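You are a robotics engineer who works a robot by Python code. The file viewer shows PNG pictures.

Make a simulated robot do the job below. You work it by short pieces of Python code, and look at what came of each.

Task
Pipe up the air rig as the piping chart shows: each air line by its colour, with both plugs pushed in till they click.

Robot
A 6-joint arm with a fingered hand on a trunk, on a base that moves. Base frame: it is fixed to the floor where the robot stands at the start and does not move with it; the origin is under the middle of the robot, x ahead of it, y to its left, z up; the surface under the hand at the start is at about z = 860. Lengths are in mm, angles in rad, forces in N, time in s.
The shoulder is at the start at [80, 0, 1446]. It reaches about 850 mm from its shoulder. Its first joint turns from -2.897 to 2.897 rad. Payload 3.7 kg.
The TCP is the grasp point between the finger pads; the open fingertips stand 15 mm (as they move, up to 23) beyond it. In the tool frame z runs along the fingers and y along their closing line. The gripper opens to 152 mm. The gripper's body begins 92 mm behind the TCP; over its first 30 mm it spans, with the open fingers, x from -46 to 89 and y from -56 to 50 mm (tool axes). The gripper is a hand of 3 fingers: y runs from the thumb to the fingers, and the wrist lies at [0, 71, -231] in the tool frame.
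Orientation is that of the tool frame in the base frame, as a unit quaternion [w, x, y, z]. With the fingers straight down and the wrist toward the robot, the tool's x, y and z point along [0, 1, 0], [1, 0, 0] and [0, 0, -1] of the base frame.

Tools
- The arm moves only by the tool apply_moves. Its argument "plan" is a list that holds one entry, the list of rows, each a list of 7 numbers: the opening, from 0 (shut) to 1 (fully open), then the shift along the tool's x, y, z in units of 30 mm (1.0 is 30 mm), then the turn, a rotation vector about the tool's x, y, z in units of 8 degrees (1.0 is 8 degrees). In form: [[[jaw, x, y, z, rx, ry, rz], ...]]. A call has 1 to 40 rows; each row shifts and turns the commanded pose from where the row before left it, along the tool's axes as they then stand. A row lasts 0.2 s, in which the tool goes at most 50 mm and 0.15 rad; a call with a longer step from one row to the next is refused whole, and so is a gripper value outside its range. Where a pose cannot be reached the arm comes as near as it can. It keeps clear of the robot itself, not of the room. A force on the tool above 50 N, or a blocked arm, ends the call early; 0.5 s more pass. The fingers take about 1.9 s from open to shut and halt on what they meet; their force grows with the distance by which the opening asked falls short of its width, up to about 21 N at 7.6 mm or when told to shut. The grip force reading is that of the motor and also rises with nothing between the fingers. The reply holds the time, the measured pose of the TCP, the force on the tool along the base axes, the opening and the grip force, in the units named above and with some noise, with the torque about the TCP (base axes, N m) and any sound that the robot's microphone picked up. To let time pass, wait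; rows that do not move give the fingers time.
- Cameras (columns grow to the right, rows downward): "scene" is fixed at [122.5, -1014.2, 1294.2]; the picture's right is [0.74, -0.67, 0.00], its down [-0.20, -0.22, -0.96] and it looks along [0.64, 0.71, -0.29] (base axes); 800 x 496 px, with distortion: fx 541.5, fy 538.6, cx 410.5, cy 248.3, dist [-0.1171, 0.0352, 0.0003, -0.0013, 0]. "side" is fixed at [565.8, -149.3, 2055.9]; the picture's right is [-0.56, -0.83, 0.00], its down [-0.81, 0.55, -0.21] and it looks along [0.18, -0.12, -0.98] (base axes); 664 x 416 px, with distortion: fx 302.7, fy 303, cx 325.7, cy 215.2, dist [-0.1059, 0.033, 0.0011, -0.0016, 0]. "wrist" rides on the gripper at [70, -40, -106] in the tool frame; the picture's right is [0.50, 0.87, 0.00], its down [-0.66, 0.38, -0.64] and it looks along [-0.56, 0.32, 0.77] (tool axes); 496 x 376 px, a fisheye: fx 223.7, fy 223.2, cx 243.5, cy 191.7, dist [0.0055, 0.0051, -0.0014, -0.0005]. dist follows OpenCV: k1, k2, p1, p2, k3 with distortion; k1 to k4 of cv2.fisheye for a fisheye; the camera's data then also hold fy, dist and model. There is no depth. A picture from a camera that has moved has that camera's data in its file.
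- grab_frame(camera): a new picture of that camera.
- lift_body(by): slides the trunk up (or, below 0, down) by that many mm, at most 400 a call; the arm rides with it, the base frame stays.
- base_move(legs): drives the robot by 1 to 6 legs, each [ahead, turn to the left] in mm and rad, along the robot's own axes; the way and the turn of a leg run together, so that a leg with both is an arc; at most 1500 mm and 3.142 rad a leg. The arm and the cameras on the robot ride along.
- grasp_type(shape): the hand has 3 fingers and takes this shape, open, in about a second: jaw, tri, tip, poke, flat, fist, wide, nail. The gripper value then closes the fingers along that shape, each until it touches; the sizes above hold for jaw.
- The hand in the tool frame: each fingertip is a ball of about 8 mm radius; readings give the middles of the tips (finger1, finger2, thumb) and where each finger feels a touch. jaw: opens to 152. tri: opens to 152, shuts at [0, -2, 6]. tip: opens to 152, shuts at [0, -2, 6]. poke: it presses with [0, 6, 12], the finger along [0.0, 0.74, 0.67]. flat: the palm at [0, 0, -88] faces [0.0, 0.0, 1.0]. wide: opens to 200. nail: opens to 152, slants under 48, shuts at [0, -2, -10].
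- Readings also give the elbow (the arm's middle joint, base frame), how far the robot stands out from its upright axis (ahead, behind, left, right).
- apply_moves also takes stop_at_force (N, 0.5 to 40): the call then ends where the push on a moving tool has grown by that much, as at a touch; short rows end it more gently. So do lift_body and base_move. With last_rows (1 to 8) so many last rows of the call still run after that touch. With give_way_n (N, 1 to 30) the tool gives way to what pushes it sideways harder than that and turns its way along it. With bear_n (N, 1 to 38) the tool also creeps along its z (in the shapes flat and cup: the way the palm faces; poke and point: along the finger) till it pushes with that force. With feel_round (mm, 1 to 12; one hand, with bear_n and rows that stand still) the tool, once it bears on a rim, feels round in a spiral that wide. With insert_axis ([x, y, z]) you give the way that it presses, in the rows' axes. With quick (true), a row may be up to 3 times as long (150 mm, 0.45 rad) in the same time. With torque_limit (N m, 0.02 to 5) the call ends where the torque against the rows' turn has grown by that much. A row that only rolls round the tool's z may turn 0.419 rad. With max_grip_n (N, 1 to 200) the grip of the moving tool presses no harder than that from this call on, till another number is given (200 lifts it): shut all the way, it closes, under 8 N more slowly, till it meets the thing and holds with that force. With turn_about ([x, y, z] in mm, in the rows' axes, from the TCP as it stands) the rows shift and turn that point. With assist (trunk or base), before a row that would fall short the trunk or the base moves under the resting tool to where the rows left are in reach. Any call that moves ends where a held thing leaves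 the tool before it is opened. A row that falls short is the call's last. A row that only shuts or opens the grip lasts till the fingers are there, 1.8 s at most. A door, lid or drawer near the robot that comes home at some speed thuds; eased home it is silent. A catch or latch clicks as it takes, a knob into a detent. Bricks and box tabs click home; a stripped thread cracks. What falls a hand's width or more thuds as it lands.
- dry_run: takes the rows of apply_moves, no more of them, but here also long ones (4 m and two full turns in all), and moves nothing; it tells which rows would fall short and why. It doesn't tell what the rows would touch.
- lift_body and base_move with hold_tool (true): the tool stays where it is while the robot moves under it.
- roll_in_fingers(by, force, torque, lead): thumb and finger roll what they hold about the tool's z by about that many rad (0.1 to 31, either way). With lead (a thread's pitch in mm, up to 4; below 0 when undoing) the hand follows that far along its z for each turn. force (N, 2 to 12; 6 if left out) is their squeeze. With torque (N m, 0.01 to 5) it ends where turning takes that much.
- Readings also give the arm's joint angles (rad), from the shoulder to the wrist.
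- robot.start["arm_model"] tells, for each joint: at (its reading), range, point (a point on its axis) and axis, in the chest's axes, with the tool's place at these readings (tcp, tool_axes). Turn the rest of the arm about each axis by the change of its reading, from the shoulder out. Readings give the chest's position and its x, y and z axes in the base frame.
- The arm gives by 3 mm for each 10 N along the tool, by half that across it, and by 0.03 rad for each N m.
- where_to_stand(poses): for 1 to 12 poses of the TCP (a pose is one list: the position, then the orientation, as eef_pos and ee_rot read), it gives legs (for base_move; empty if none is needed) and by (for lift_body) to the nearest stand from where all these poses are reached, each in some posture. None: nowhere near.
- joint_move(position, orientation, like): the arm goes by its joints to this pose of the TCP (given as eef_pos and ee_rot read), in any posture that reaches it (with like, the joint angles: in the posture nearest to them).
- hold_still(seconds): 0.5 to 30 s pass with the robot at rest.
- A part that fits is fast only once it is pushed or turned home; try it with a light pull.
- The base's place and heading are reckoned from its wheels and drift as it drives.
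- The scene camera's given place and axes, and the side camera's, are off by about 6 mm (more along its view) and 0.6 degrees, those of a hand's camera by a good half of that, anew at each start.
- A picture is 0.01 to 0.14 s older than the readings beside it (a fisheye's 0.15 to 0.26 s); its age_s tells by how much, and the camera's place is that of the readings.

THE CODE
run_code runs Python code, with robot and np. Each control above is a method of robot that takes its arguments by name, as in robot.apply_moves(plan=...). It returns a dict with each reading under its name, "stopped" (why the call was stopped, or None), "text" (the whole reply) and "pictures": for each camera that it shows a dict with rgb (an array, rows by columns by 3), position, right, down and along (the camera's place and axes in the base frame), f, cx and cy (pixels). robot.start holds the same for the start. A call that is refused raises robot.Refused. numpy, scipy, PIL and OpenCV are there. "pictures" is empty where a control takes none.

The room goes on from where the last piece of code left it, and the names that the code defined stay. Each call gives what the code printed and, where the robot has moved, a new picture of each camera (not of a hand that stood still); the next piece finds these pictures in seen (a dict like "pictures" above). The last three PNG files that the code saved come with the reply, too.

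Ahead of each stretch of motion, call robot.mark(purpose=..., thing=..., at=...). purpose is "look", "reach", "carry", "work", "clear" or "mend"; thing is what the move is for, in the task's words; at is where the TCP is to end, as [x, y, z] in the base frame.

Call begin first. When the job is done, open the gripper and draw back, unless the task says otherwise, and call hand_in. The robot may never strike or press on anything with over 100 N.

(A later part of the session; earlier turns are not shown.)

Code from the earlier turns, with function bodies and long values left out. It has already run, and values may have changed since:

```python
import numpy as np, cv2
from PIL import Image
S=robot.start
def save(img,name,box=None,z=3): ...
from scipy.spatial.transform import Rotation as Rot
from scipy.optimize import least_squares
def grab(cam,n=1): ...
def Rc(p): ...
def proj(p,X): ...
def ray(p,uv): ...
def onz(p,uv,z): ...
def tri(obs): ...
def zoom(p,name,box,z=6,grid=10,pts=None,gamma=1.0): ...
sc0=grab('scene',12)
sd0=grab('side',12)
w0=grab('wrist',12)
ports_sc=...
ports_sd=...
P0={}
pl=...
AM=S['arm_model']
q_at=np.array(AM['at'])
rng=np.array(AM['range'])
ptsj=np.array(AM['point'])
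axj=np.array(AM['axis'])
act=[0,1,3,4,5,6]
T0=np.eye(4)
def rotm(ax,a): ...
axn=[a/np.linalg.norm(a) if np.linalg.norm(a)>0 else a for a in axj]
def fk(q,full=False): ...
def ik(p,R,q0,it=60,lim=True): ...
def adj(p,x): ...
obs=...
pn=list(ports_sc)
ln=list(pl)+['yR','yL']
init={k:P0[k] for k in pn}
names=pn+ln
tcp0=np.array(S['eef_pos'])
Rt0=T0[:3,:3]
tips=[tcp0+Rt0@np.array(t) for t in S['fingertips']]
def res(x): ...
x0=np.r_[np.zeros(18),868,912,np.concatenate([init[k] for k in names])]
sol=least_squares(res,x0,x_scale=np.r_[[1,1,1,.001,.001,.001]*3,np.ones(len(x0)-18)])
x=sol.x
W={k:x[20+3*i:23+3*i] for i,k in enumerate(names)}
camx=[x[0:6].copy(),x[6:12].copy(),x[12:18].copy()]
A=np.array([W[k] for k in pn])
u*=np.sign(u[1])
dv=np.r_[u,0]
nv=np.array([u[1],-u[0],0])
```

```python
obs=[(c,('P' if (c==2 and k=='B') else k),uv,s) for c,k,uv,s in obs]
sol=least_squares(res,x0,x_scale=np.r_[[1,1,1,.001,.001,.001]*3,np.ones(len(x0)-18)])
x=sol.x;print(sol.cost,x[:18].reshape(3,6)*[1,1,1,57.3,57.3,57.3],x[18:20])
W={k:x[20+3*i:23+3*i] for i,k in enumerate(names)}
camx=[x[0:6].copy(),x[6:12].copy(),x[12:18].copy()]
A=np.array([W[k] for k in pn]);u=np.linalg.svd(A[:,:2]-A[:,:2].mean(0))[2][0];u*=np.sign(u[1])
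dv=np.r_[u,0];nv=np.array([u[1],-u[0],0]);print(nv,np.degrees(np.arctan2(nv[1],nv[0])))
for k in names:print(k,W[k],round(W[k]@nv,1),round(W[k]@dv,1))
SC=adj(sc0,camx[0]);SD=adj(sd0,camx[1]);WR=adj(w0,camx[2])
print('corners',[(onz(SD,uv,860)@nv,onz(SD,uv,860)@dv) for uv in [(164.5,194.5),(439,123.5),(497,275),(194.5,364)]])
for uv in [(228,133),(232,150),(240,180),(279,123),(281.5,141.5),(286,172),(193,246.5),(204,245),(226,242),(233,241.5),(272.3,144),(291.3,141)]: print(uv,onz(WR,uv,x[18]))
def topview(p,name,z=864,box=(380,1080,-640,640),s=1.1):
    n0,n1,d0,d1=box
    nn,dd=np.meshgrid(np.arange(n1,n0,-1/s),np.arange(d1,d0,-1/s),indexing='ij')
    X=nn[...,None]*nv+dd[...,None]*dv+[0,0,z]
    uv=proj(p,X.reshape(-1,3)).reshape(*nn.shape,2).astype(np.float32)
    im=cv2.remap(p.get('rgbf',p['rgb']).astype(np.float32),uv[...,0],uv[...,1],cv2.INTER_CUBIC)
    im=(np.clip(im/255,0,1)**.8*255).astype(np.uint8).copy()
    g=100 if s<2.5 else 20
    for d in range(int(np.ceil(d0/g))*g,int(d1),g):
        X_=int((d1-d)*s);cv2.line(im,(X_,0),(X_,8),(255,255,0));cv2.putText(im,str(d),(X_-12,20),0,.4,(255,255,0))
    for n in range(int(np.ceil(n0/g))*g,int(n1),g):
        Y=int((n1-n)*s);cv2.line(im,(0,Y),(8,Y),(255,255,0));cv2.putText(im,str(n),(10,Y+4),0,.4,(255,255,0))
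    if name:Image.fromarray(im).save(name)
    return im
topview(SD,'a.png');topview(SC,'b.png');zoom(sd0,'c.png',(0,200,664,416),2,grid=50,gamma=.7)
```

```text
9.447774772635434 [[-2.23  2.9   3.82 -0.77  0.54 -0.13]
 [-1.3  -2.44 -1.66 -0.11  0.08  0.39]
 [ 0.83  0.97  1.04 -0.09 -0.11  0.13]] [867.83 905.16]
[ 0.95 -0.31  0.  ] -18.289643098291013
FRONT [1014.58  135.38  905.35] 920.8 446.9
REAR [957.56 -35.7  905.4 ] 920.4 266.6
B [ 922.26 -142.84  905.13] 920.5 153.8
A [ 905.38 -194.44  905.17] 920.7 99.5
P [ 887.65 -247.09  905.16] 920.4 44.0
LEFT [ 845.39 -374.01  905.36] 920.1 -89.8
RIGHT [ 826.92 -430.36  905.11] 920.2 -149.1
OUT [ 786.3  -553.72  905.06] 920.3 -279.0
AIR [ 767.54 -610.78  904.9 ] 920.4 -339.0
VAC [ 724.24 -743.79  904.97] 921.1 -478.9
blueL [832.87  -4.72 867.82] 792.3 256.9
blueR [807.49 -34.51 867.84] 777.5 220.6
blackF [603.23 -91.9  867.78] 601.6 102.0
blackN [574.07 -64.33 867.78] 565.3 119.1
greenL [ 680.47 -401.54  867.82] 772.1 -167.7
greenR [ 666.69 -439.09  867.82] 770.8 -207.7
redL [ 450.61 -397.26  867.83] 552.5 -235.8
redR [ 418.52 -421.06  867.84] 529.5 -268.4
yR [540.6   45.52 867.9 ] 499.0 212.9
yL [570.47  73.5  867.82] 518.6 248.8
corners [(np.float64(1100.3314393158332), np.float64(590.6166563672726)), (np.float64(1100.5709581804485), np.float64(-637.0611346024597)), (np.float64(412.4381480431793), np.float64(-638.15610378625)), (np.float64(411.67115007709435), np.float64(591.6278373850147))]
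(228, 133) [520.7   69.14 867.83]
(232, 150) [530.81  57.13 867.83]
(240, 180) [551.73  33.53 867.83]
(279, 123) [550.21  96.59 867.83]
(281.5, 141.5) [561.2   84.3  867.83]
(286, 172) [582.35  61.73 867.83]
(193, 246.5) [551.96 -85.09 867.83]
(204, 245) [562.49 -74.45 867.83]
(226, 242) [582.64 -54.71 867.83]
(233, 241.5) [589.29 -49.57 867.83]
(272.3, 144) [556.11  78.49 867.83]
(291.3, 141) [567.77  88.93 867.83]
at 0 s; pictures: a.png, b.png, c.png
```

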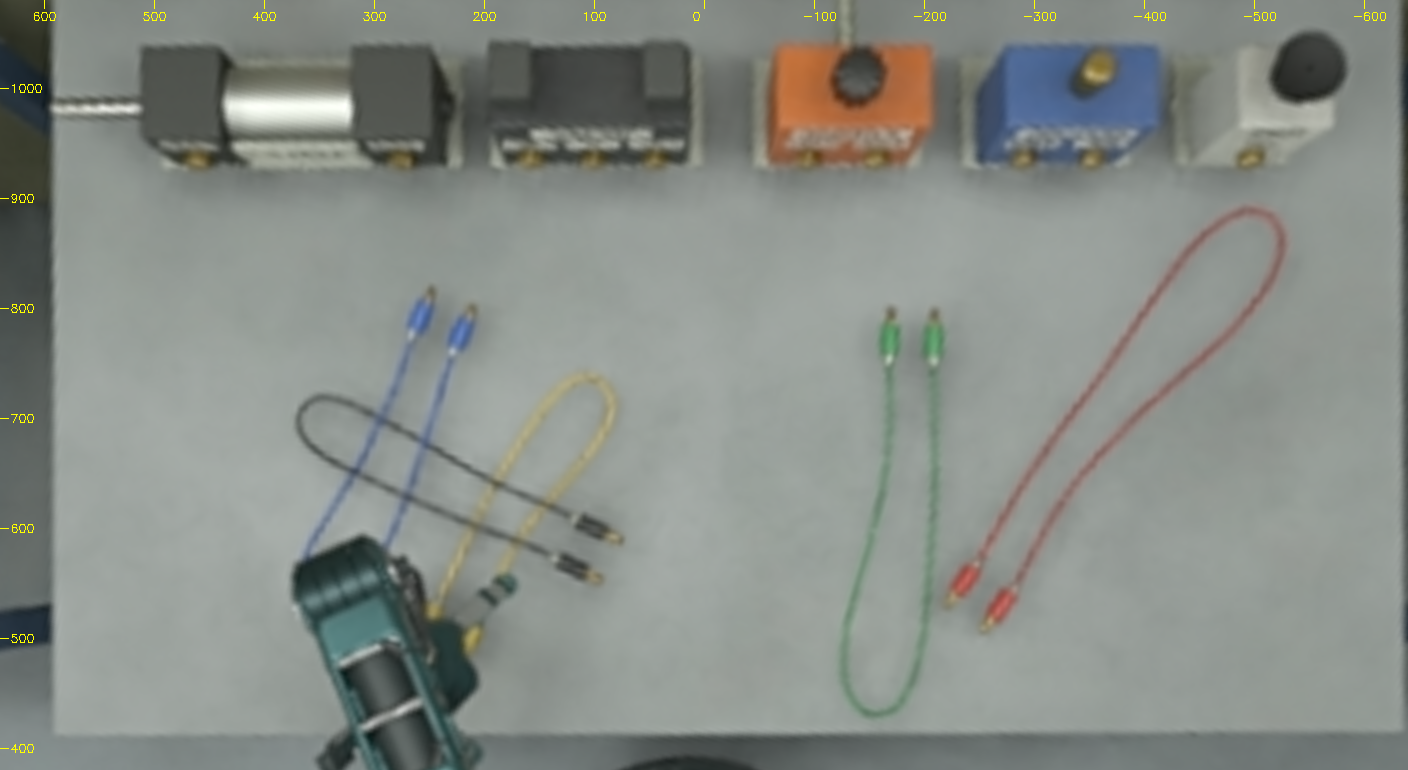

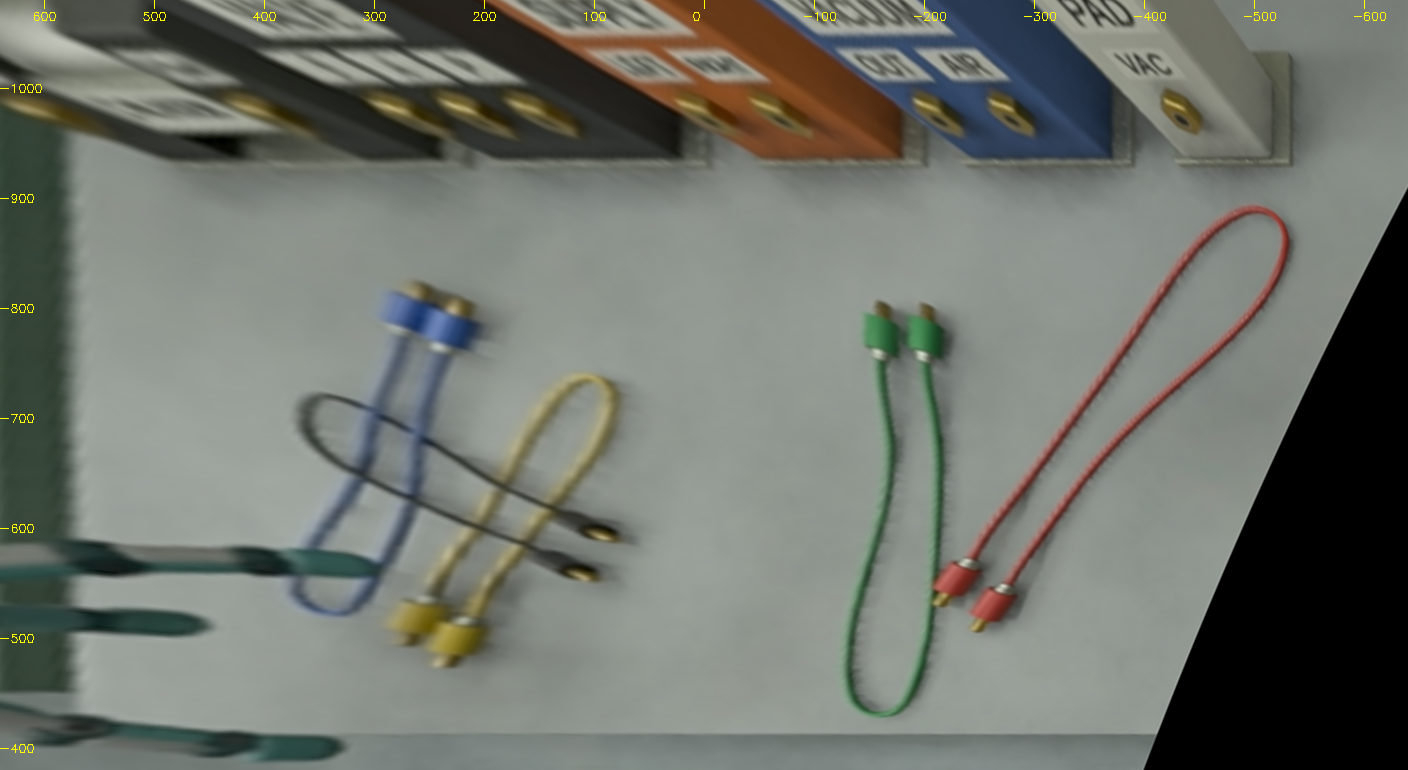

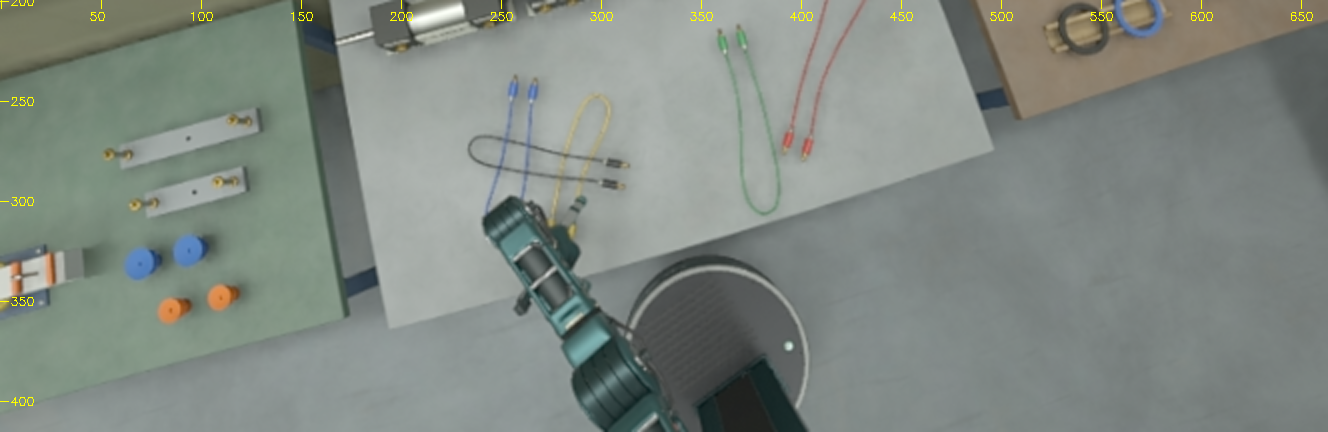

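```python
Z=np.array([0,0,1.]);hd_n=np.arctan2(nv[1],nv[0])
def B(n,d,z): return n*nv+d*dv+z*Z
def ND(X): return np.array([X@nv,X@dv,X[2]])
UF={'T':np.array([0,-1.,0]),'1':np.array([.866,.5,0]),'2':np.array([-.866,.5,0])}
def handR(psi,th,f,roll=0):
    a=np.cos(psi)*nv+np.sin(psi)*dv
    z=a*np.sin(th)-Z*np.cos(th);u=a*np.cos(th)+Z*np.sin(th)
    ut=UF[f]/np.linalg.norm(UF[f]);zt=np.array([0,0,1.])
    R=np.array([u,np.cross(z,u),z]).T@np.array([ut,np.cross(zt,ut),zt])
    return rotm(a,roll)@R
def pinch(f,r=20): return -UF[f]*r/2+np.array([0,0,6.])
def pose(X,psi,th,f,roll=0):
    R=handR(psi,th,f,roll);return X-R@pinch(f),R
def tochest(p,R,st):
    n,d,h,z=st;Rb=rotm(Z,hd_n+h);o=B(n,d,z)
    return Rb.T@(p-o),Rb.T@R
def allik(p,R):
    # analytic-ish: seeds for both wrist branches
    w=p+R@(T0[:3,:3].T@(ptsj[5]-T0[:3,3]))
    v=w-np.array([79.9,0,0]);D=np.linalg.norm(v)
    if D>600: return []
    q1=-np.arctan2(v[1],v[0])
    L1=343.1;L2=264.1
    c=(D*D-L1*L1-L2*L2)/(2*L1*L2)
    if c<-1:return []
    e=np.arccos(np.clip(c,-1,1));q4=e+0.1022+0.1330
    q2=np.arctan2(np.hypot(v[0],v[1]),-v[2])-np.arctan2(L2*np.sin(e),L1+L2*np.cos(e))-0.1022
    q=np.array([q1,q2,0,q4,0,0,0]);_,R0,js=fk(q,True)
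    R00=fk(np.zeros(7))[1]
    Rarm=R0@R00.T
    M=Rarm.T@R@R00.T  # = Rz(-q5) Ry(-q6) Rz(-q7)
    a,b,c=Rot.from_matrix(M).as_euler('ZYZ')
    out=[]
    wr=lambda t:(t+np.pi)%(2*np.pi)-np.pi
    for (A,Bb,C) in((a,b,c),(a+np.pi,-b,c+np.pi)):
        qq=q.copy();qq[4:]=[wr(-A),-Bb,wr(-C)]
        out.append(qq)
    return out
def margin(q): return min(min(q[i]-rng[i,0],rng[i,1]-q[i]) for i in act)
q=allik(T0[:3,3],T0[:3,:3]);print(q,[fk(k)[0] for k in q])
D2=np.pi/180
picks={'blueL':(792,257,-22),'blueR':(777,221,-22),'blackF':(602,102,-117),'blackN':(565,119,-117),'greenL':(772,-168,0),'greenR':(771,-208,0),'redL':(552,-236,143),'redR':(530,-268,143),'yR':(499,213,150),'yL':(519,249,150)}
def show(nm,n,d,z,psi,f,st,th=50):
    p,R=pose(B(n,d,z),psi*D2,th*D2,f)
    qs=allik(*tochest(p,R,st))
    print(nm,f,st,[(np.round(q[act],2).tolist(),round(margin(q),2)) for q in qs if margin(q)>-0.3])
for f in 'T1':
  for zc in (1100,1250,1400):
    print('---',f,zc)
    st=(125,41,18*D2,zc)
    for k in('blueL','blueR'):show(k,*picks[k][:2],868,picks[k][2],f,st)
    for k in('P','LEFT'):show(k,898,W[k]@dv,905,0,f,st)
    st=(125,-190,0,zc)
    for k in('blackF','greenL','redL'):show(k,*picks[k][:2],868,picks[k][2],f,st)
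    for k in('A','RIGHT','OUT','AIR','VAC'):show(k,898,W[k]@dv,905,0,f,st)
    st=(125,190,0,zc)
    for k in('yR',):show(k,*picks[k][:2],868,picks[k][2],f,st)
    for k in('B','REAR','FRONT'):show(k,898,W[k]@dv,905,0,f,st)
zoom(sc0,'a.png',(0,100,260,330),5,grid=20,gamma=.6)
```

```text
blueL T (125, 41, 0.3141592653589793, 1100) [([-0.3, 0.67, 1.51, -1.22, -1.11, -2.26], np.float64(0.74)), ([-0.3, 0.67, 1.51, 1.92, 1.11, 0.88], np.float64(-0.15))]
blueR T (125, 41, 0.3141592653589793, 1100) [([-0.25, 0.58, 1.68, -1.15, -1.11, -2.36], np.float64(0.64)), ([-0.25, 0.58, 1.68, 2.0, 1.11, 0.78], np.float64(-0.15))]
P T (125, 41, 0.3141592653589793, 1100) [([0.36, 0.73, 1.54, 0.07, -0.7, 3.09], np.float64(-0.09)), ([0.36, 0.73, 1.54, -3.07, 0.7, -0.05], np.float64(-0.21))]
LEFT T (125, 41, 0.3141592653589793, 1100) [([0.63, 0.8, 1.4, 0.51, -0.69, 2.73], np.float64(0.27)), ([0.63, 0.8, 1.4, -2.63, 0.69, -0.41], np.float64(0.23))]
blackF T (125, -190, 0, 1100) []
greenL T (125, -190, 0, 1100) [([-0.06, 0.36, 2.09, -0.08, -0.88, -3.09], np.float64(-0.09)), ([-0.06, 0.36, 2.09, 3.06, 0.88, 0.05], np.float64(-0.2))]
redL T (125, -190, 0, 1100) []
A T (125, -190, 0, 1100) [([-0.55, 0.97, 1.02, -0.98, -0.68, -2.28], np.float64(0.72)), ([-0.55, 0.97, 1.02, 2.16, 0.68, 0.86], np.float64(0.28))]
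RIGHT T (125, -190, 0, 1100) [([-0.09, 0.72, 1.55, -0.13, -0.71, -3.04], np.float64(-0.04)), ([-0.09, 0.72, 1.55, 3.01, 0.71, 0.1], np.float64(-0.15))]
OUT T (125, -190, 0, 1100) [([0.19, 0.74, 1.51, 0.29, -0.71, 2.92], np.float64(0.08)), ([0.19, 0.74, 1.51, -2.85, 0.71, -0.22], np.float64(0.01))]
AIR T (125, -190, 0, 1100) [([0.31, 0.78, 1.43, 0.49, -0.7, 2.76], np.float64(0.24)), ([0.31, 0.78, 1.43, -2.66, 0.7, -0.38], np.float64(0.21))]
VAC T (125, -190, 0, 1100) [([0.55, 0.97, 1.02, 0.98, -0.68, 2.28], np.float64(0.72)), ([0.55, 0.97, 1.02, -2.16, 0.68, -0.86], np.float64(0.28))]
yR T (125, 190, 0, 1100) []
B T (125, 190, 0, 1100) [([0.08, 0.72, 1.55, 0.12, -0.71, 3.05], np.float64(-0.05)), ([0.08, 0.72, 1.55, -3.02, 0.71, -0.09], np.float64(-0.16))]
REAR T (125, 190, 0, 1100) [([-0.16, 0.74, 1.53, -0.25, -0.71, -2.95], np.float64(0.05)), ([-0.16, 0.74, 1.53, 2.89, 0.71, 0.19], np.float64(-0.03))]
FRONT T (125, 190, 0, 1100) [([-0.5, 0.91, 1.15, -0.86, -0.68, -2.41], np.float64(0.59)), ([-0.5, 0.91, 1.15, 2.29, 0.68, 0.73], np.float64(0.28))]
--- T 1250
blueL T (125, 41, 0.3141592653589793, 1250) [([-0.3, 0.56, 1.13, -1.5, -1.0, -1.71], np.float64(1.0)), ([-0.3, 0.56, 1.13, 1.64, 1.0, 1.44], np.float64(-0.04))]
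blueR T (125, 41, 0.3141592653589793, 1250) [([-0.25, 0.44, 1.33, -1.43, -0.97, -1.81], np.float64(1.04)), ([-0.25, 0.44, 1.33, 1.71, 0.97, 1.33], np.float64(-0.01))]
P T (125, 41, 0.3141592653589793, 1250) [([0.36, 0.57, 1.24, 0.19, -0.24, 2.96], np.float64(0.04)), ([0.36, 0.57, 1.24, -2.95, 0.24, -0.18], np.float64(-0.09))]
LEFT T (125, 41, 0.3141592653589793, 1250) [([0.63, 0.66, 1.07, 1.11, -0.35, 2.06], np.float64(0.94)), ([0.63, 0.66, 1.07, -2.03, 0.35, -1.08], np.float64(0.61))]
blackF T (125, -190, 0, 1250) []
greenL T (125, -190, 0, 1250) [([-0.06, 0.16, 1.75, -0.19, -0.35, -2.97], np.float64(0.04)), ([-0.06, 0.16, 1.75, 2.96, 0.35, 0.18], np.float64(-0.09))]
redL T (125, -190, 0, 1250) []
A T (125, -190, 0, 1250) []
RIGHT T (125, -190, 0, 1250) [([-0.09, 0.56, 1.25, -0.34, -0.26, -2.81], np.float64(0.19)), ([-0.09, 0.56, 1.25, 2.8, 0.26, 0.33], np.float64(0.06))]
OUT T (125, -190, 0, 1250) [([0.19, 0.59, 1.21, 0.69, -0.29, 2.47], np.float64(0.53)), ([0.19, 0.59, 1.21, -2.45, 0.29, -0.67], np.float64(0.41))]
AIR T (125, -190, 0, 1250) [([0.31, 0.64, 1.11, 1.05, -0.35, 2.12], np.float64(0.88)), ([0.31, 0.64, 1.11, -2.1, 0.35, -1.02], np.float64(0.61))]
VAC T (125, -190, 0, 1250) []
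yR T (125, 190, 0, 1250) []
B T (125, 190, 0, 1250) [([0.08, 0.56, 1.26, 0.3, -0.26, 2.85], np.float64(0.15)), ([0.08, 0.56, 1.26, -2.84, 0.26, -0.29], np.float64(0.02))]
REAR T (125, 190, 0, 1250) [([-0.16, 0.58, 1.23, -0.61, -0.28, -2.55], np.float64(0.45)), ([-0.16, 0.58, 1.23, 2.53, 0.28, 0.59], np.float64(0.33))]
FRONT T (125, 190, 0, 1250) [([-0.5, 0.84, 0.73, -1.58, -0.5, -1.56], np.float64(0.7)), ([-0.5, 0.84, 0.73, 1.56, 0.5, 1.58], np.float64(0.46))]
--- T 1400
blueL T (125, 41, 0.3141592653589793, 1400) []
blueR T (125, 41, 0.3141592653589793, 1400) []
P T (125, 41, 0.3141592653589793, 1400) []
LEFT T (125, 41, 0.3141592653589793, 1400) []
blackF T (125, -190, 0, 1400) []
greenL T (125, -190, 0, 1400) [([-0.06, 0.2, 1.12, -2.89, -0.26, -0.24], np.float64(-0.03)), ([-0.06, 0.2, 1.12, 0.25, 0.26, 2.9], np.float64(0.1))]
redL T (125, -190, 0, 1400) []
A T (125, -190, 0, 1400) []
RIGHT T (125, -190, 0, 1400) []
OUT T (125, -190, 0, 1400) []
AIR T (125, -190, 0, 1400) []
VAC T (125, -190, 0, 1400) []
yR T (125, 190, 0, 1400) []
B T (125, 190, 0, 1400) []
REAR T (125, 190, 0, 1400) []
FRONT T (125, 190, 0, 1400) []
--- 1 1100
blueL 1 (125, 41, 0.3141592653589793, 1100) [([-0.11, 0.79, 1.62, 0.11, -1.67, 1.64], np.float64(0.33))]
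blueR 1 (125, 41, 0.3141592653589793, 1100) [([-0.05, 0.73, 1.76, 0.16, -1.76, 1.61], np.float64(0.25))]
P 1 (125, 41, 0.3141592653589793, 1100) [([0.47, 1.08, 1.11, 0.67, -1.76, 0.9], np.float64(0.25))]
LEFT 1 (125, 41, 0.3141592653589793, 1100) [([0.69, 1.23, 0.76, 0.73, -1.74, 0.62], np.float64(0.27))]
blackF 1 (125, -190, 0, 1100) []
greenL 1 (125, -190, 0, 1100) [([0.09, 0.68, 1.87, 0.71, -2.02, 1.18], np.float64(-0.01))]
redL 1 (125, -190, 0, 1100) []
A 1 (125, -190, 0, 1100) [([-0.4, 1.23, 0.75, 0.38, -1.35, 1.22], np.float64(0.66))]
RIGHT 1 (125, -190, 0, 1100) [([0.04, 1.05, 1.18, 0.62, -1.74, 1.0], np.float64(0.27))]
OUT 1 (125, -190, 0, 1100) [([0.27, 1.11, 1.02, 0.71, -1.79, 0.79], np.float64(0.22))]
AIR 1 (125, -190, 0, 1100) [([0.37, 1.19, 0.84, 0.73, -1.76, 0.65], np.float64(0.24))]
VAC 1 (125, -190, 0, 1100) []
yR 1 (125, 190, 0, 1100) []
B 1 (125, 190, 0, 1100) [([0.18, 1.07, 1.12, 0.68, -1.78, 0.89], np.float64(0.23))]
REAR 1 (125, 190, 0, 1100) [([-0.03, 1.05, 1.18, 0.58, -1.71, 1.05], np.float64(0.3))]
FRONT 1 (125, 190, 0, 1100) [([-0.35, 1.17, 0.89, 0.41, -1.44, 1.2], np.float64(0.57))]
--- 1 1250
blueL 1 (125, 41, 0.3141592653589793, 1250) [([-0.11, 0.57, 1.41, 0.12, -1.25, 1.59], np.float64(0.75)), ([-0.11, 0.57, 1.41, -3.02, 1.25, -1.55], np.float64(-0.29))]
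blueR 1 (125, 41, 0.3141592653589793, 1250) [([-0.05, 0.49, 1.56, 0.16, -1.32, 1.54], np.float64(0.68))]
P 1 (125, 41, 0.3141592653589793, 1250) [([0.47, 0.9, 0.91, 0.66, -1.46, 0.67], np.float64(0.55))]
LEFT 1 (125, 41, 0.3141592653589793, 1250) []
blackF 1 (125, -190, 0, 1250) []
greenL 1 (125, -190, 0, 1250) [([0.09, 0.43, 1.67, 0.63, -1.66, 0.89], np.float64(0.35))]
redL 1 (125, -190, 0, 1250) []
A 1 (125, -190, 0, 1250) []
RIGHT 1 (125, -190, 0, 1250) [([0.04, 0.85, 1.0, 0.61, -1.43, 0.79], np.float64(0.57))]
OUT 1 (125, -190, 0, 1250) [([0.27, 0.95, 0.8, 0.7, -1.49, 0.54], np.float64(0.52))]
AIR 1 (125, -190, 0, 1250) []
VAC 1 (125, -190, 0, 1250) []
yR 1 (125, 190, 0, 1250) []
B 1 (125, 190, 0, 1250) [([0.18, 0.89, 0.93, 0.67, -1.48, 0.65], np.float64(0.52))]
REAR 1 (125, 190, 0, 1250) [([-0.03, 0.85, 1.0, 0.59, -1.4, 0.84], np.float64(0.61))]
FRONT 1 (125, 190, 0, 1250) [([-0.35, 1.04, 0.61, 0.47, -1.06, 1.02], np.float64(0.58)), ([-0.35, 1.04, 0.61, -2.67, 1.06, -2.12], np.float64(-0.1))]
--- 1 1400
blueL 1 (125, 41, 0.3141592653589793, 1400) [([-0.11, 0.58, 0.82, 0.18, -0.68, 1.49], np.float64(0.79)), ([-0.11, 0.58, 0.82, -2.96, 0.68, -1.66], np.float64(-0.1))]
blueR 1 (125, 41, 0.3141592653589793, 1400) [([-0.05, 0.46, 1.04, 0.22, -0.78, 1.43], np.float64(1.0)), ([-0.05, 0.46, 1.04, -2.92, 0.78, -1.72], np.float64(-0.06))]
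P 1 (125, 41, 0.3141592653589793, 1400) []
LEFT 1 (125, 41, 0.3141592653589793, 1400) []
blackF 1 (125, -190, 0, 1400) []
greenL 1 (125, -190, 0, 1400) [([0.09, 0.37, 1.18, 0.68, -1.23, 0.56], np.float64(0.78)), ([0.09, 0.37, 1.18, -2.46, 1.23, -2.59], np.float64(-0.27))]
redL 1 (125, -190, 0, 1400) []
A 1 (125, -190, 0, 1400) []
RIGHT 1 (125, -190, 0, 1400) []
OUT 1 (125, -190, 0, 1400) []
AIR 1 (125, -190, 0, 1400) []
VAC 1 (125, -190, 0, 1400) []
yR 1 (125, 190, 0, 1400) [([0.0, 0.52, 0.92, -0.35, -2.11, -1.92], np.float64(-0.1))]
B 1 (125, 190, 0, 1400) []
REAR 1 (125, 190, 0, 1400) []
FRONT 1 (125, 190, 0, 1400) []
at 0 s; pictures: a.png
```

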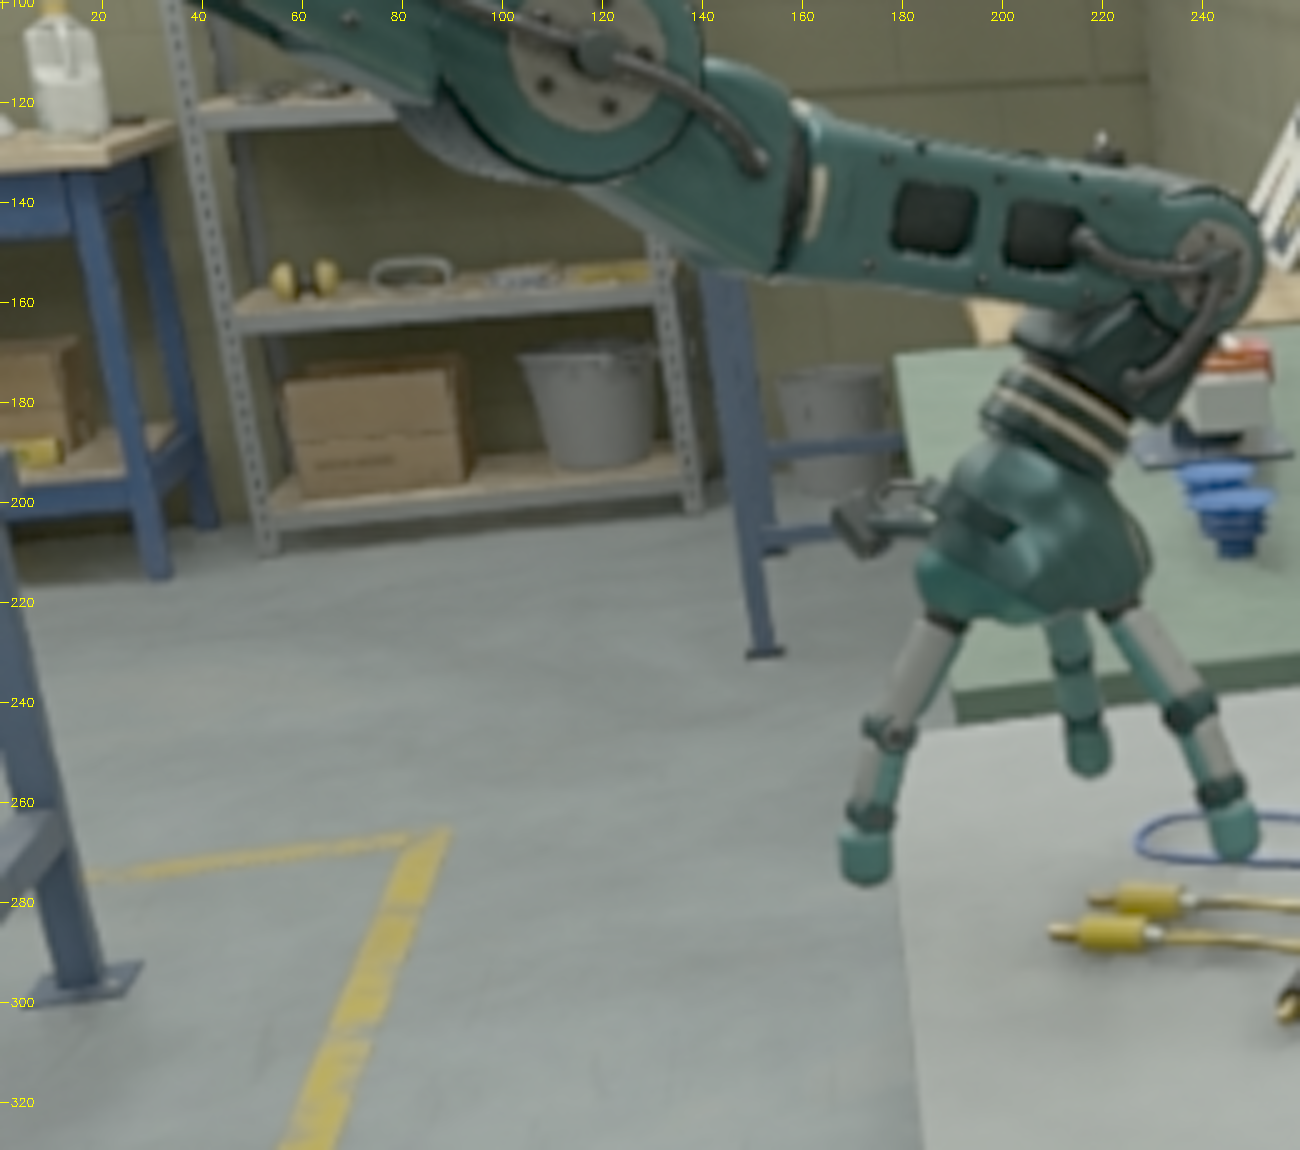

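```python
a=zoom(sd0,None,(140,190,210,375),6,gamma=.5);b=zoom(sd0,None,(430,110,520,295),6,gamma=.5)
Image.fromarray(np.hstack([a,b])).save('a.png')
a=topview(SD,None,z=860,box=(350,1150,540,760),s=1.5);b=topview(SD,None,z=860,box=(350,1150,-800,-580),s=1.5)
Image.fromarray((255*(np.hstack([a,b])/255)**.6).astype(np.uint8)).save('b.png')
zoom(sc0,'c.png',(120,120,220,260),8,gamma=.6)
for uv in [(152,230.5),(154,209),(16,296)]:print(ND(onz(SC,uv,0)))
```

```text
[ 181.6  4155.23    0.  ]
[ 186.84 5046.67    0.  ]
[-631.98 2855.13    0.  ]
at 0 s; pictures: a.png, b.png, c.png
```

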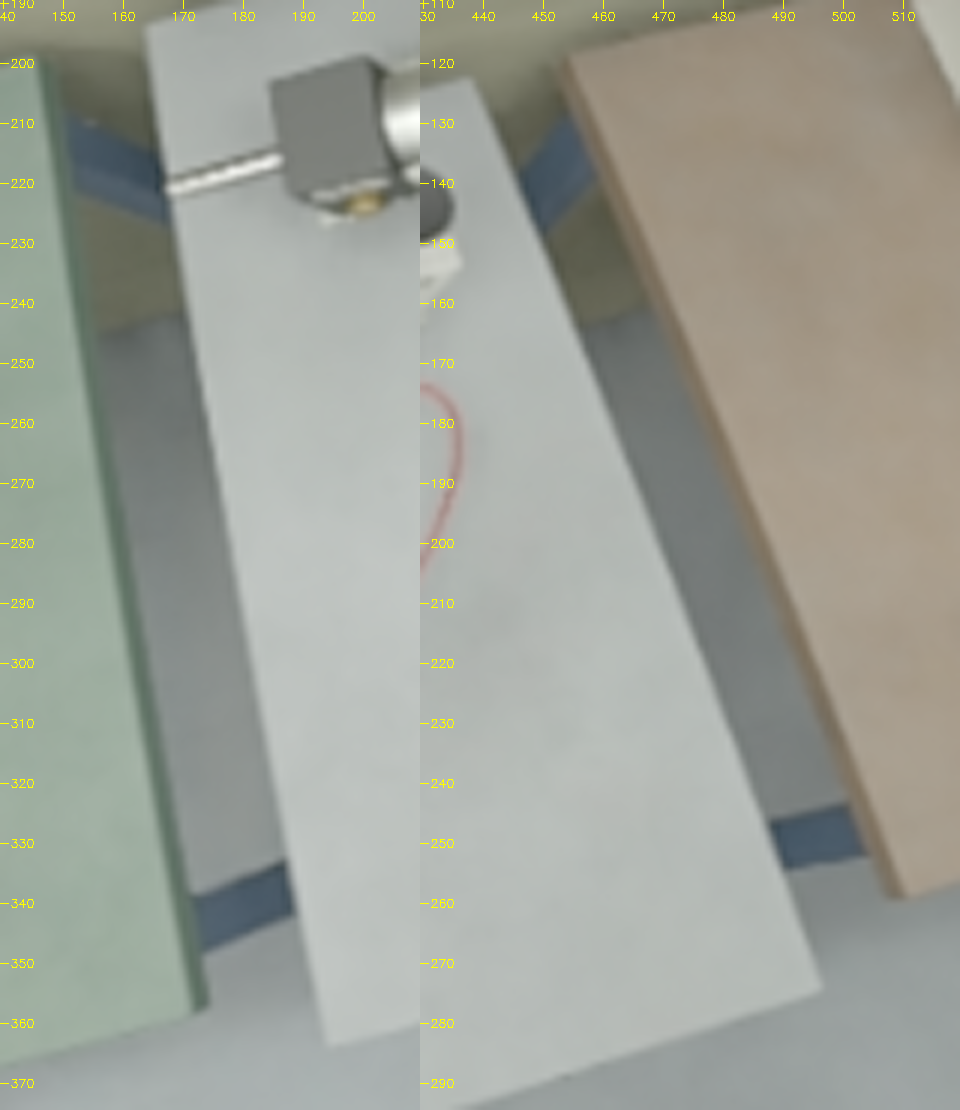

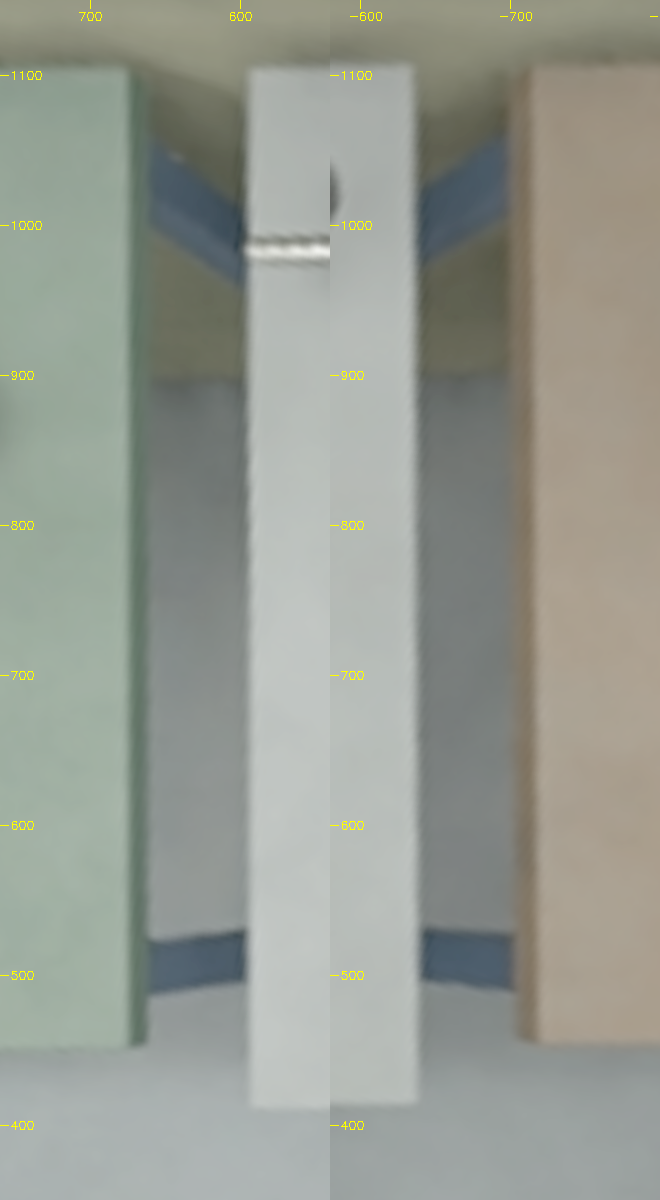

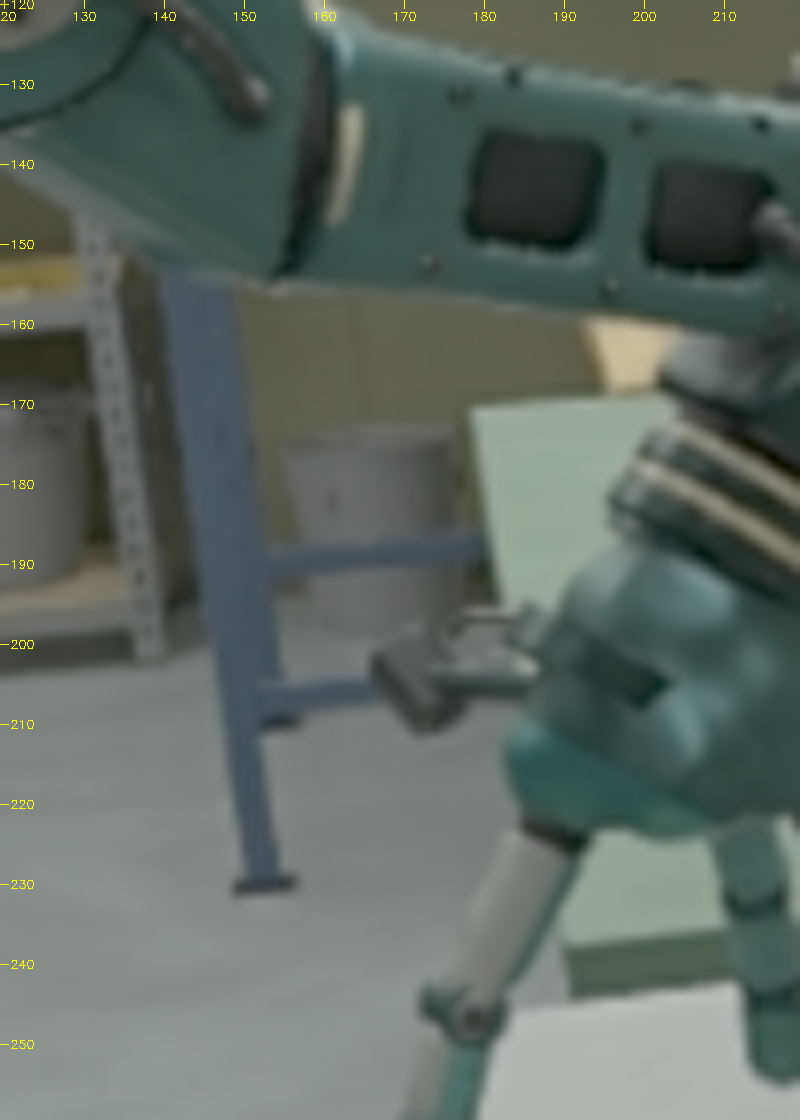

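```python
for uv in [(349,402),(381,379)]:print('col',onz(SD,uv,300),onz(SD,uv,200))
for uv in [(83,46),(97,5)]:print('colw',onz(WR,uv,300),onz(WR,uv,200))
print('ring',[onz(SD,uv,z) for uv in[(358,334),(403,378),(314,368)] for z in (200,300)])
def score(p,R,st):
    pc,Rc_=tochest(p,R,st);best=(-9,None)
    for q in allik(pc,Rc_)[:]:
        m=min(margin(q),(q[3]-0.45)*.7)
        ez=st[3]-343*np.cos(q[1]+.102)
        m=min(m,(ez-950)/100)
        if m>best[0]:best=(m,q)
    return best
def bestz(n,d,z,psi,f,st,th=50,roll=0):
    p,R=pose(B(n,d,z),psi*D2,th*D2,f,roll*D2)
    r=[(score(p,R,(*st,zc))[0],zc) for zc in range(1080,1481,40)]
    return max(r)
ins={k:(898,W[k]@dv,905,0) for k in pn}
pk={k:(v[0],v[1],868,v[2]) for k,v in picks.items()}
keys=['blueR','blueL','greenL','blackF','blackN','redL','redR','yR','yL'];keys2=['FRONT','REAR','B','A','P','LEFT','RIGHT','OUT','AIR','VAC']
print(' '*22,keys,keys2)
for st in [(200,60,18),(250,80,18),(200,0,0),(250,0,0),(280,0,0),(200,-150,0),(250,-100,0),(250,-200,0),(250,-200,-30),(250,-200,30),(200,200,0),(250,150,0),(250,200,0)]:
    s=(st[0],st[1],st[2]*D2)
    print(st,' '.join('%5.2f'%max(-.99,bestz(*pk[k],'1',s)[0]) for k in keys),'|',' '.join('%5.2f'%max(-.99,bestz(*ins[k],'1',s)[0]) for k in keys2))
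```

```text
col [-49.29 101.2  300.  ] [-84.28 115.62 200.  ]
col [ -49.77 -110.45  300.  ] [ -84.79 -108.09  200.  ]
colw [-11.5  -97.48 300.  ] [ -80.91 -130.12  200.  ]
colw [ -6.58  56.86 300.  ] [-75.31  45.44 200.  ]
ring [array([ 199.43, -141.28,  200.  ]), array([ 219.12, -141.85,  300.  ]), array([-154.25, -216.6 ,  200.  ]), array([-115.48, -213.1 ,  300.  ]), array([184.47, 177.85, 200.  ]), array([204.97, 160.08, 300.  ])]
                       ['blueR', 'blueL', 'greenL', 'blackF', 'blackN', 'redL', 'redR', 'yR', 'yL'] ['FRONT', 'REAR', 'B', 'A', 'P', 'LEFT', 'RIGHT', 'OUT', 'AIR', 'VAC']
(200, 60, 18)  0.80  0.72  0.32  0.25  0.28  0.05 -0.00  0.07 -0.06 |  0.40  0.61  0.59  0.53  0.48  0.34  0.28 -0.99 -0.99 -0.99
(250, 80, 18)  0.84  0.77  0.33  0.20  0.26  0.11  0.13 -0.05 -0.00 |  0.59  0.67  0.61  0.59  0.55  0.41  0.32 -0.99 -0.99 -0.99
(200, 0, 0)  0.69  0.67  0.44  0.30  0.35  0.11  0.11 -0.08 -0.16 | -0.99  0.57  0.58  0.62  0.55  0.44  0.41  0.21 -0.99 -0.99
(250, 0, 0)  0.81  0.71  0.46  0.31  0.36  0.19  0.22  0.01  0.12 |  0.36  0.63  0.69  0.65  0.63  0.52  0.42  0.24  0.15 -0.99
(280, 0, 0)  0.77  0.78  0.48  0.39  0.37  0.18  0.20 -0.04  0.05 |  0.44  0.73  0.69  0.72  0.66  0.51  0.44  0.27  0.21 -0.99
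(200, -150, 0)  0.48  0.44  0.62  0.12  0.17  0.14  0.13 -0.10 -0.24 | -0.99  0.22  0.49  0.58  0.62  0.57  0.52  0.43  0.33 -0.99
(250, -100, 0)  0.69  0.56  0.59  0.29  0.21  0.11  0.14 -0.00 -0.05 | -0.99  0.54  0.65  0.67  0.70  0.62  0.57  0.39  0.30 -0.99
(250, -200, 0)  0.52  0.38  0.77  0.09  0.03  0.12  0.12 -0.05 -0.19 | -0.99  0.27  0.57  0.64  0.67  0.67  0.63  0.54  0.44  0.24
(250, -200, -30)  0.37  0.23  0.75 -0.05 -0.12  0.10  0.08 -0.20 -0.34 | -0.99 -0.99  0.46  0.57  0.63  0.65  0.66  0.54  0.47  0.33
(250, -200, 30)  0.56  0.46  0.72  0.14  0.11  0.19  0.22  0.03 -0.17 | -0.99  0.40  0.57  0.65  0.68  0.63  0.58  0.44  0.42  0.18
(200, 200, 0)  0.78  0.79  0.17  0.16  0.13 -0.99 -0.99  0.08  0.12 |  0.57  0.58  0.48  0.44  0.39  0.18 -0.99 -0.99 -0.99 -0.99
(250, 150, 0)  0.85  0.82  0.23  0.09  0.16  0.06  0.06 -0.04 -0.02 |  0.64  0.67  0.61  0.57  0.50  0.30  0.26 -0.99 -0.99 -0.99
(250, 200, 0)  0.83  0.86  0.19  0.16  0.11 -0.99 -0.99  0.00 -0.00 |  0.66  0.63  0.58  0.51  0.40  0.24  0.14 -0.99 -0.99 -0.99
at 0 s; pictures: none, as the robot has not moved
```

```python
def bestz(n,d,z,psi,f,st,th=50,roll=0):
    p,R=pose(B(n,d,z),psi*D2,th*D2,f,roll*D2)
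    r=[(score(p,R,(*st,zc))[0],zc) for zc in range(1100,1481,15)]
    return max(r)
print(' '*22,keys,keys2)
for st in [(280,-40,0),(300,-40,0),(300,-40,-20),(280,-100,-20),(280,-140,-20),(250,-140,-20),(250,-100,0),(250,-60,0),(230,-170,-35),(200,60,18),(180,100,40),(150,100,0)]:
    s=(st[0],st[1],st[2]*D2)
    print(st,' '.join('%5.2f'%max(-.99,bestz(*pk[k],'1',s)[0]) for k in keys),'|',' '.join('%5.2f'%max(-.99,bestz(*ins[k],'1',s)[0]) for k in keys2),'| VAC roll',['%5.2f'%bestz(*ins['VAC'],'1',s,roll=r)[0] for r in(-20,20)])
p,R=pose(B(0,0,0),0,50*D2,'1');print('cam',ND(p+R@[70,-40,-106]),'wrist',ND(p+R@[0,71,-231]))
```

```text
['blueR', 'blueL', 'greenL', 'blackF', 'blackN', 'redL', 'redR', 'yR', 'yL'] ['FRONT', 'REAR', 'B', 'A', 'P', 'LEFT', 'RIGHT', 'OUT', 'AIR', 'VAC']
(280, -40, 0)  0.78  0.74  0.56  0.36  0.32  0.22  0.27 -0.01  0.12 |  0.31  0.69  0.73  0.74  0.71  0.59  0.52  0.35  0.28 -0.99 | VAC roll [' 0.22', '-9.00']
(300, -40, 0)  0.82  0.74  0.52  0.34  0.32  0.26  0.30 -0.04  0.06 |  0.39  0.72  0.76  0.76  0.74  0.61  0.54  0.38  0.30 -0.99 | VAC roll [' 0.26', '-9.00']
(300, -40, -20)  0.78  0.70  0.57  0.30  0.29  0.27  0.29  0.02  0.11 |  0.23  0.69  0.75  0.76  0.74  0.63  0.56  0.39  0.33 -0.99 | VAC roll [' 0.29', '-9.00']
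(280, -100, -20)  0.66  0.60  0.67  0.24  0.20  0.17  0.20  0.08 -0.02 | -0.99  0.56  0.71  0.74  0.73  0.67  0.62  0.47  0.40  0.19 | VAC roll [' 0.36', '-9.00']
(280, -140, -20)  0.60  0.51  0.75  0.18  0.15  0.10  0.13  0.03 -0.08 | -0.99  0.47  0.65  0.71  0.73  0.71  0.67  0.52  0.45  0.25 | VAC roll [' 0.43', ' 0.05']
(250, -140, -20)  0.55  0.48  0.73  0.16  0.15  0.15  0.16  0.05 -0.13 | -0.99  0.39  0.60  0.66  0.69  0.66  0.63  0.50  0.44  0.22 | VAC roll [' 0.40', '-9.00']
(250, -100, 0)  0.68  0.60  0.64  0.29  0.26  0.20  0.23  0.09  0.06 | -0.99  0.54  0.67  0.69  0.70  0.62  0.57  0.42  0.35 -0.99 | VAC roll [' 0.29', '-9.00']
(250, -60, 0)  0.74  0.65  0.59  0.32  0.30  0.21  0.22  0.10  0.09 | -0.99  0.60  0.70  0.69  0.69  0.59  0.53  0.37  0.27 -0.99 | VAC roll [' 0.20', '-9.00']
(230, -170, -35)  0.43  0.27  0.76  0.06  0.02  0.15  0.15 -0.17 -0.35 | -0.99 -0.99  0.46  0.55  0.61  0.64  0.61  0.52  0.45  0.26 | VAC roll [' 0.42', ' 0.11']
(200, 60, 18)  0.78  0.73  0.35  0.23  0.26  0.08  0.08  0.04  0.05 |  0.41  0.61  0.60  0.55  0.51  0.38  0.30 -0.99 -0.99 -0.99 | VAC roll ['-9.00', '-9.00']
(180, 100, 40)  0.77  0.73  0.26  0.15  0.11 -0.99 -0.99  0.13  0.06 |  0.42  0.54  0.50  0.47  0.41  0.20 -0.99 -0.99 -0.99 -0.99 | VAC roll ['-9.00', '-9.00']
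(150, 100, 0)  0.73  0.68  0.32  0.19  0.24 -0.99 -0.99  0.09 -0.03 |  0.19  0.53  0.51  0.48  0.43  0.28 -0.99 -0.99 -0.99 -0.99 | VAC roll ['-9.00', '-9.00']
cam [-53.26  69.64 110.77] wrist [-152.31  -61.49  187.2 ]
at 0 s; pictures: none, as the robot has not moved
```

```python
from scipy.spatial.transform import Slerp
from scipy.interpolate import CubicSpline,PchipInterpolator
def q2R(q): return Rot.from_quat([q[1],q[2],q[3],q[0]]).as_matrix()
def R2q(R):
    x,y,z,w=Rot.from_matrix(R).as_quat();return [w,x,y,z]
class G: pass
G.r=S;G.p=np.array(S['eef_pos']);G.R=q2R(S['ee_rot']);G.jaw=1.0
def meas(r=None):
    r=r or G.r;return np.array(r['eef_pos']),q2R(r['ee_rot'])
def rows_from(poses,jaws,p=None,R=None):
    p=G.p if p is None else p;R=G.R if R is None else R;rows=[]
    for (p2,R2),j in zip(poses,jaws):
        rows.append([float(j)]+list(map(float,R.T@(p2-p)/30))+list(map(float,Rot.from_matrix(R.T@R2).as_rotvec()/(8*D2))));p,R=p2,R2
    return rows
def path(way,v=32,w=.11,ease=True,start=None):
    # way: list of (p,R); smooth through them
    way=[start or (G.p,G.R)]+list(way)
    L=[max(np.linalg.norm(b[0]-a[0])/v,Rot.from_matrix(a[1].T@b[1]).magnitude()/w,1e-3) for a,b in zip(way,way[1:])]
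    t=np.r_[0,np.cumsum(L)];T=t[-1]
    N=int(np.ceil(T+(2.5 if ease else 0)))
    if ease:
        k=np.arange(N)+.5;vv=np.minimum(1,np.minimum(k,N-k)/2.5);s=np.cumsum(vv)/vv.sum()*T
    else: s=np.arange(1,N+1)/N*T
    s=np.clip(s,0,T)
    pf=PchipInterpolator(t,np.array([ND(a[0]) for a in way]));sl=Slerp(t,Rot.from_matrix([a[1] for a in way]))
    return [(B(*pf(x)),sl(x).as_matrix()) for x in s]
def chest(r=None):
    r=r or G.r;return np.array(r['chest position']),np.array(r['chest axes']).T
def check(poses,dz=0,verbose=True):
    o,Rb=chest();h=G.r['robot x, y, heading'][2];Rb=rotm(Z,h);o=o+dz*Z
    q=np.array(G.r['joint angles']);out=[]
    for p,R in poses:
        qs=allik(Rb.T@(p-o),Rb.T@R)
        if not qs: out.append(np.full(8,np.nan));continue
        q=min(qs,key=lambda a:np.abs(a-q).sum());out.append(np.r_[q[act],margin(q),o[2]-343*np.cos(q[1]+.102)])
    out=np.array(out)
    if verbose:print('rows',len(out),'min margin',np.min(out[:,6]).round(2),'min elbow z',np.min(out[:,7]).round(0),'max dq',np.abs(np.diff(out[:,:6],axis=0)).max().round(2) if len(out)>1 else 0,'end',out[-1])
    return out
def brief(r):
    p,R=meas(r)
    print('t',r['t'],'stop',r['stopped'],'ND',ND(p),'err',ND(p-G.p),np.round(Rot.from_matrix(R@G.R.T).magnitude(),3),'F',ND(np.array(r['force'])),'w',r['grip_width'],r['grip_force'],'tips',r['fingertips'],'q',r['joint angles'],'chest z',r['chest position'][2])
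    for l in r['text'].split('\n'):
        if not any(l.startswith(k) for k in('t:','eef_pos','ee_rot','force:','wrist_torque','grip_','shape','fingertips','joint angles','elbow','trunk travel','robot x','stands out','chest ')) and l.strip():print('   >',l)
def run(poses,jaw=None,jaws=None,quiet=False,**kw):
    if jaws is None:
        j=G.jaw if jaw is None else jaw/152;jaws=[j]*len(poses)
    rows=rows_from(poses,jaws)
    for i in range(0,len(rows),40):
        r=robot.apply_moves(plan=[rows[i:i+40]],**kw);G.r=r
        if r['stopped']:break
    G.jaw=jaws[-1];G.p,G.R=poses[-1]
    if not quiet:brief(r)
    if r['stopped']:G.p,G.R=meas(r)
    return r
def dry(poses):
    for i in range(0,1):
        r=robot.dry_run(plan=[rows_from(poses,[G.jaw]*len(poses))[:40]]);print(r['text'])
ST=(280,-45,-9.1*D2)
for zc in range(1140,1341,40):
    print(zc,[round(score(*pose(B(n,d,z),ps*D2,50*D2,'1'),(*ST,zc))[0],2) for n,d,z,ps in (pk['blueR'],pk['blueL'],ins['LEFT'],ins['P'],pk['greenL'],ins['AIR'],ins['RIGHT'])])
tgt=B(ST[0],ST[1],0);print(tgt,np.degrees(np.arctan2(tgt[1],tgt[0])-hd_n),np.linalg.norm(tgt))
ph,Rh=pose(B(770,224,935),-22*D2,50*D2,'1')
pc,Rcc=tochest(ph,Rh,(*ST,1220));p1=pc+[0,0,1445];print(p1,ND(p1),'cam',ND(p1+Rcc@[70,-40,-106]))
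P=path([(p1,Rcc)]);print(check(P));dry(P)
```

```text
1140 [np.float64(-0.9), np.float64(-0.74), np.float64(-0.63), np.float64(-0.67), np.float64(-1.12), np.float64(-0.12), np.float64(-0.55)]
1180 [np.float64(-0.65), np.float64(-0.49), np.float64(-0.42), np.float64(-0.46), np.float64(-0.87), np.float64(-0.06), np.float64(-0.34)]
1220 [np.float64(-0.36), np.float64(-0.21), np.float64(-0.17), np.float64(-0.21), np.float64(-0.57), np.float64(0.02), np.float64(-0.09)]
1260 [np.float64(-0.05), np.float64(0.11), np.float64(0.11), np.float64(0.07), np.float64(-0.23), np.float64(0.1), np.float64(0.13)]
1300 [np.float64(0.3), np.float64(0.45), np.float64(0.28), np.float64(0.39), np.float64(0.09), np.float64(0.19), np.float64(0.22)]
1340 [np.float64(0.67), np.float64(0.69), np.float64(0.39), np.float64(0.56), np.float64(0.2), np.float64(0.3), np.float64(0.32)]
[ 251.73 -130.6     0.  ] -9.13017648227869 283.5930182497447
[ 443.07  342.7  1171.52] [ 313.14  464.44 1171.52] cam [ 251.76  528.6  1270.77]
rows 17 min margin -0.27 min elbow z 1139.0 max dq 0.25 end [  -1.01    0.48    2.02   -0.18   -1.77    1.91    0.24 1158.62]
[[  -0.13    0.81    0.59    0.11   -2.08    0.17   -0.07 1235.66]
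 [  -0.14    0.72    0.82    0.17   -2.17    0.25   -0.17 1212.2 ]
 [  -0.17    0.63    1.07    0.28   -2.25    0.41   -0.24 1189.64]
 [  -0.19    0.56    1.27    0.37   -2.27    0.57   -0.27 1174.79]
 [  -0.23    0.51    1.43    0.45   -2.27    0.73   -0.26 1163.92]
 [  -0.27    0.47    1.57    0.51   -2.25    0.88   -0.24 1155.69]
 [  -0.31    0.43    1.69    0.54   -2.21    1.03   -0.2  1149.43]
 [  -0.37    0.4     1.8     0.54   -2.16    1.16   -0.15 1144.82]
 [  -0.43    0.38    1.89    0.52   -2.11    1.28   -0.1  1141.67]
 [  -0.51    0.37    1.96    0.47   -2.06    1.39   -0.05 1139.9 ]
 [  -0.59    0.37    2.02    0.39   -2.      1.49    0.01 1139.49]
 [  -0.67    0.38    2.06    0.3    -1.95    1.59    0.06 1140.49]
 [  -0.76    0.39    2.07    0.18   -1.9     1.68    0.11 1142.96]
 [  -0.85    0.42    2.07    0.06   -1.85    1.77    0.15 1147.01]
 [  -0.94    0.45    2.05   -0.07   -1.81    1.85    0.2  1152.74]
 [  -0.99    0.47    2.03   -0.15   -1.78    1.89    0.23 1157.04]
 [  -1.01    0.48    2.02   -0.18   -1.77    1.91    0.24 1158.62]]
would fall short: row 1, 2, 3, 4, 5, 6, 7, 8, 9, 10, 11, 12, 13, 14, 15, 16, 17 (row 1: joint 5 at its end (1 is at the shoulder); short by 4.0 mm and 0.017 rad; another posture of the arm reaches the last pose; with assist the robot looks for a place from which the rows are in reach)
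fingertips at the last pose, as now bent (base frame): [[500.0, 329.0, 1232.0], [405.0, 276.0, 1135.0], [437.0, 417.0, 1135.0]]
at 0 s; pictures: scene, wrist, side
```

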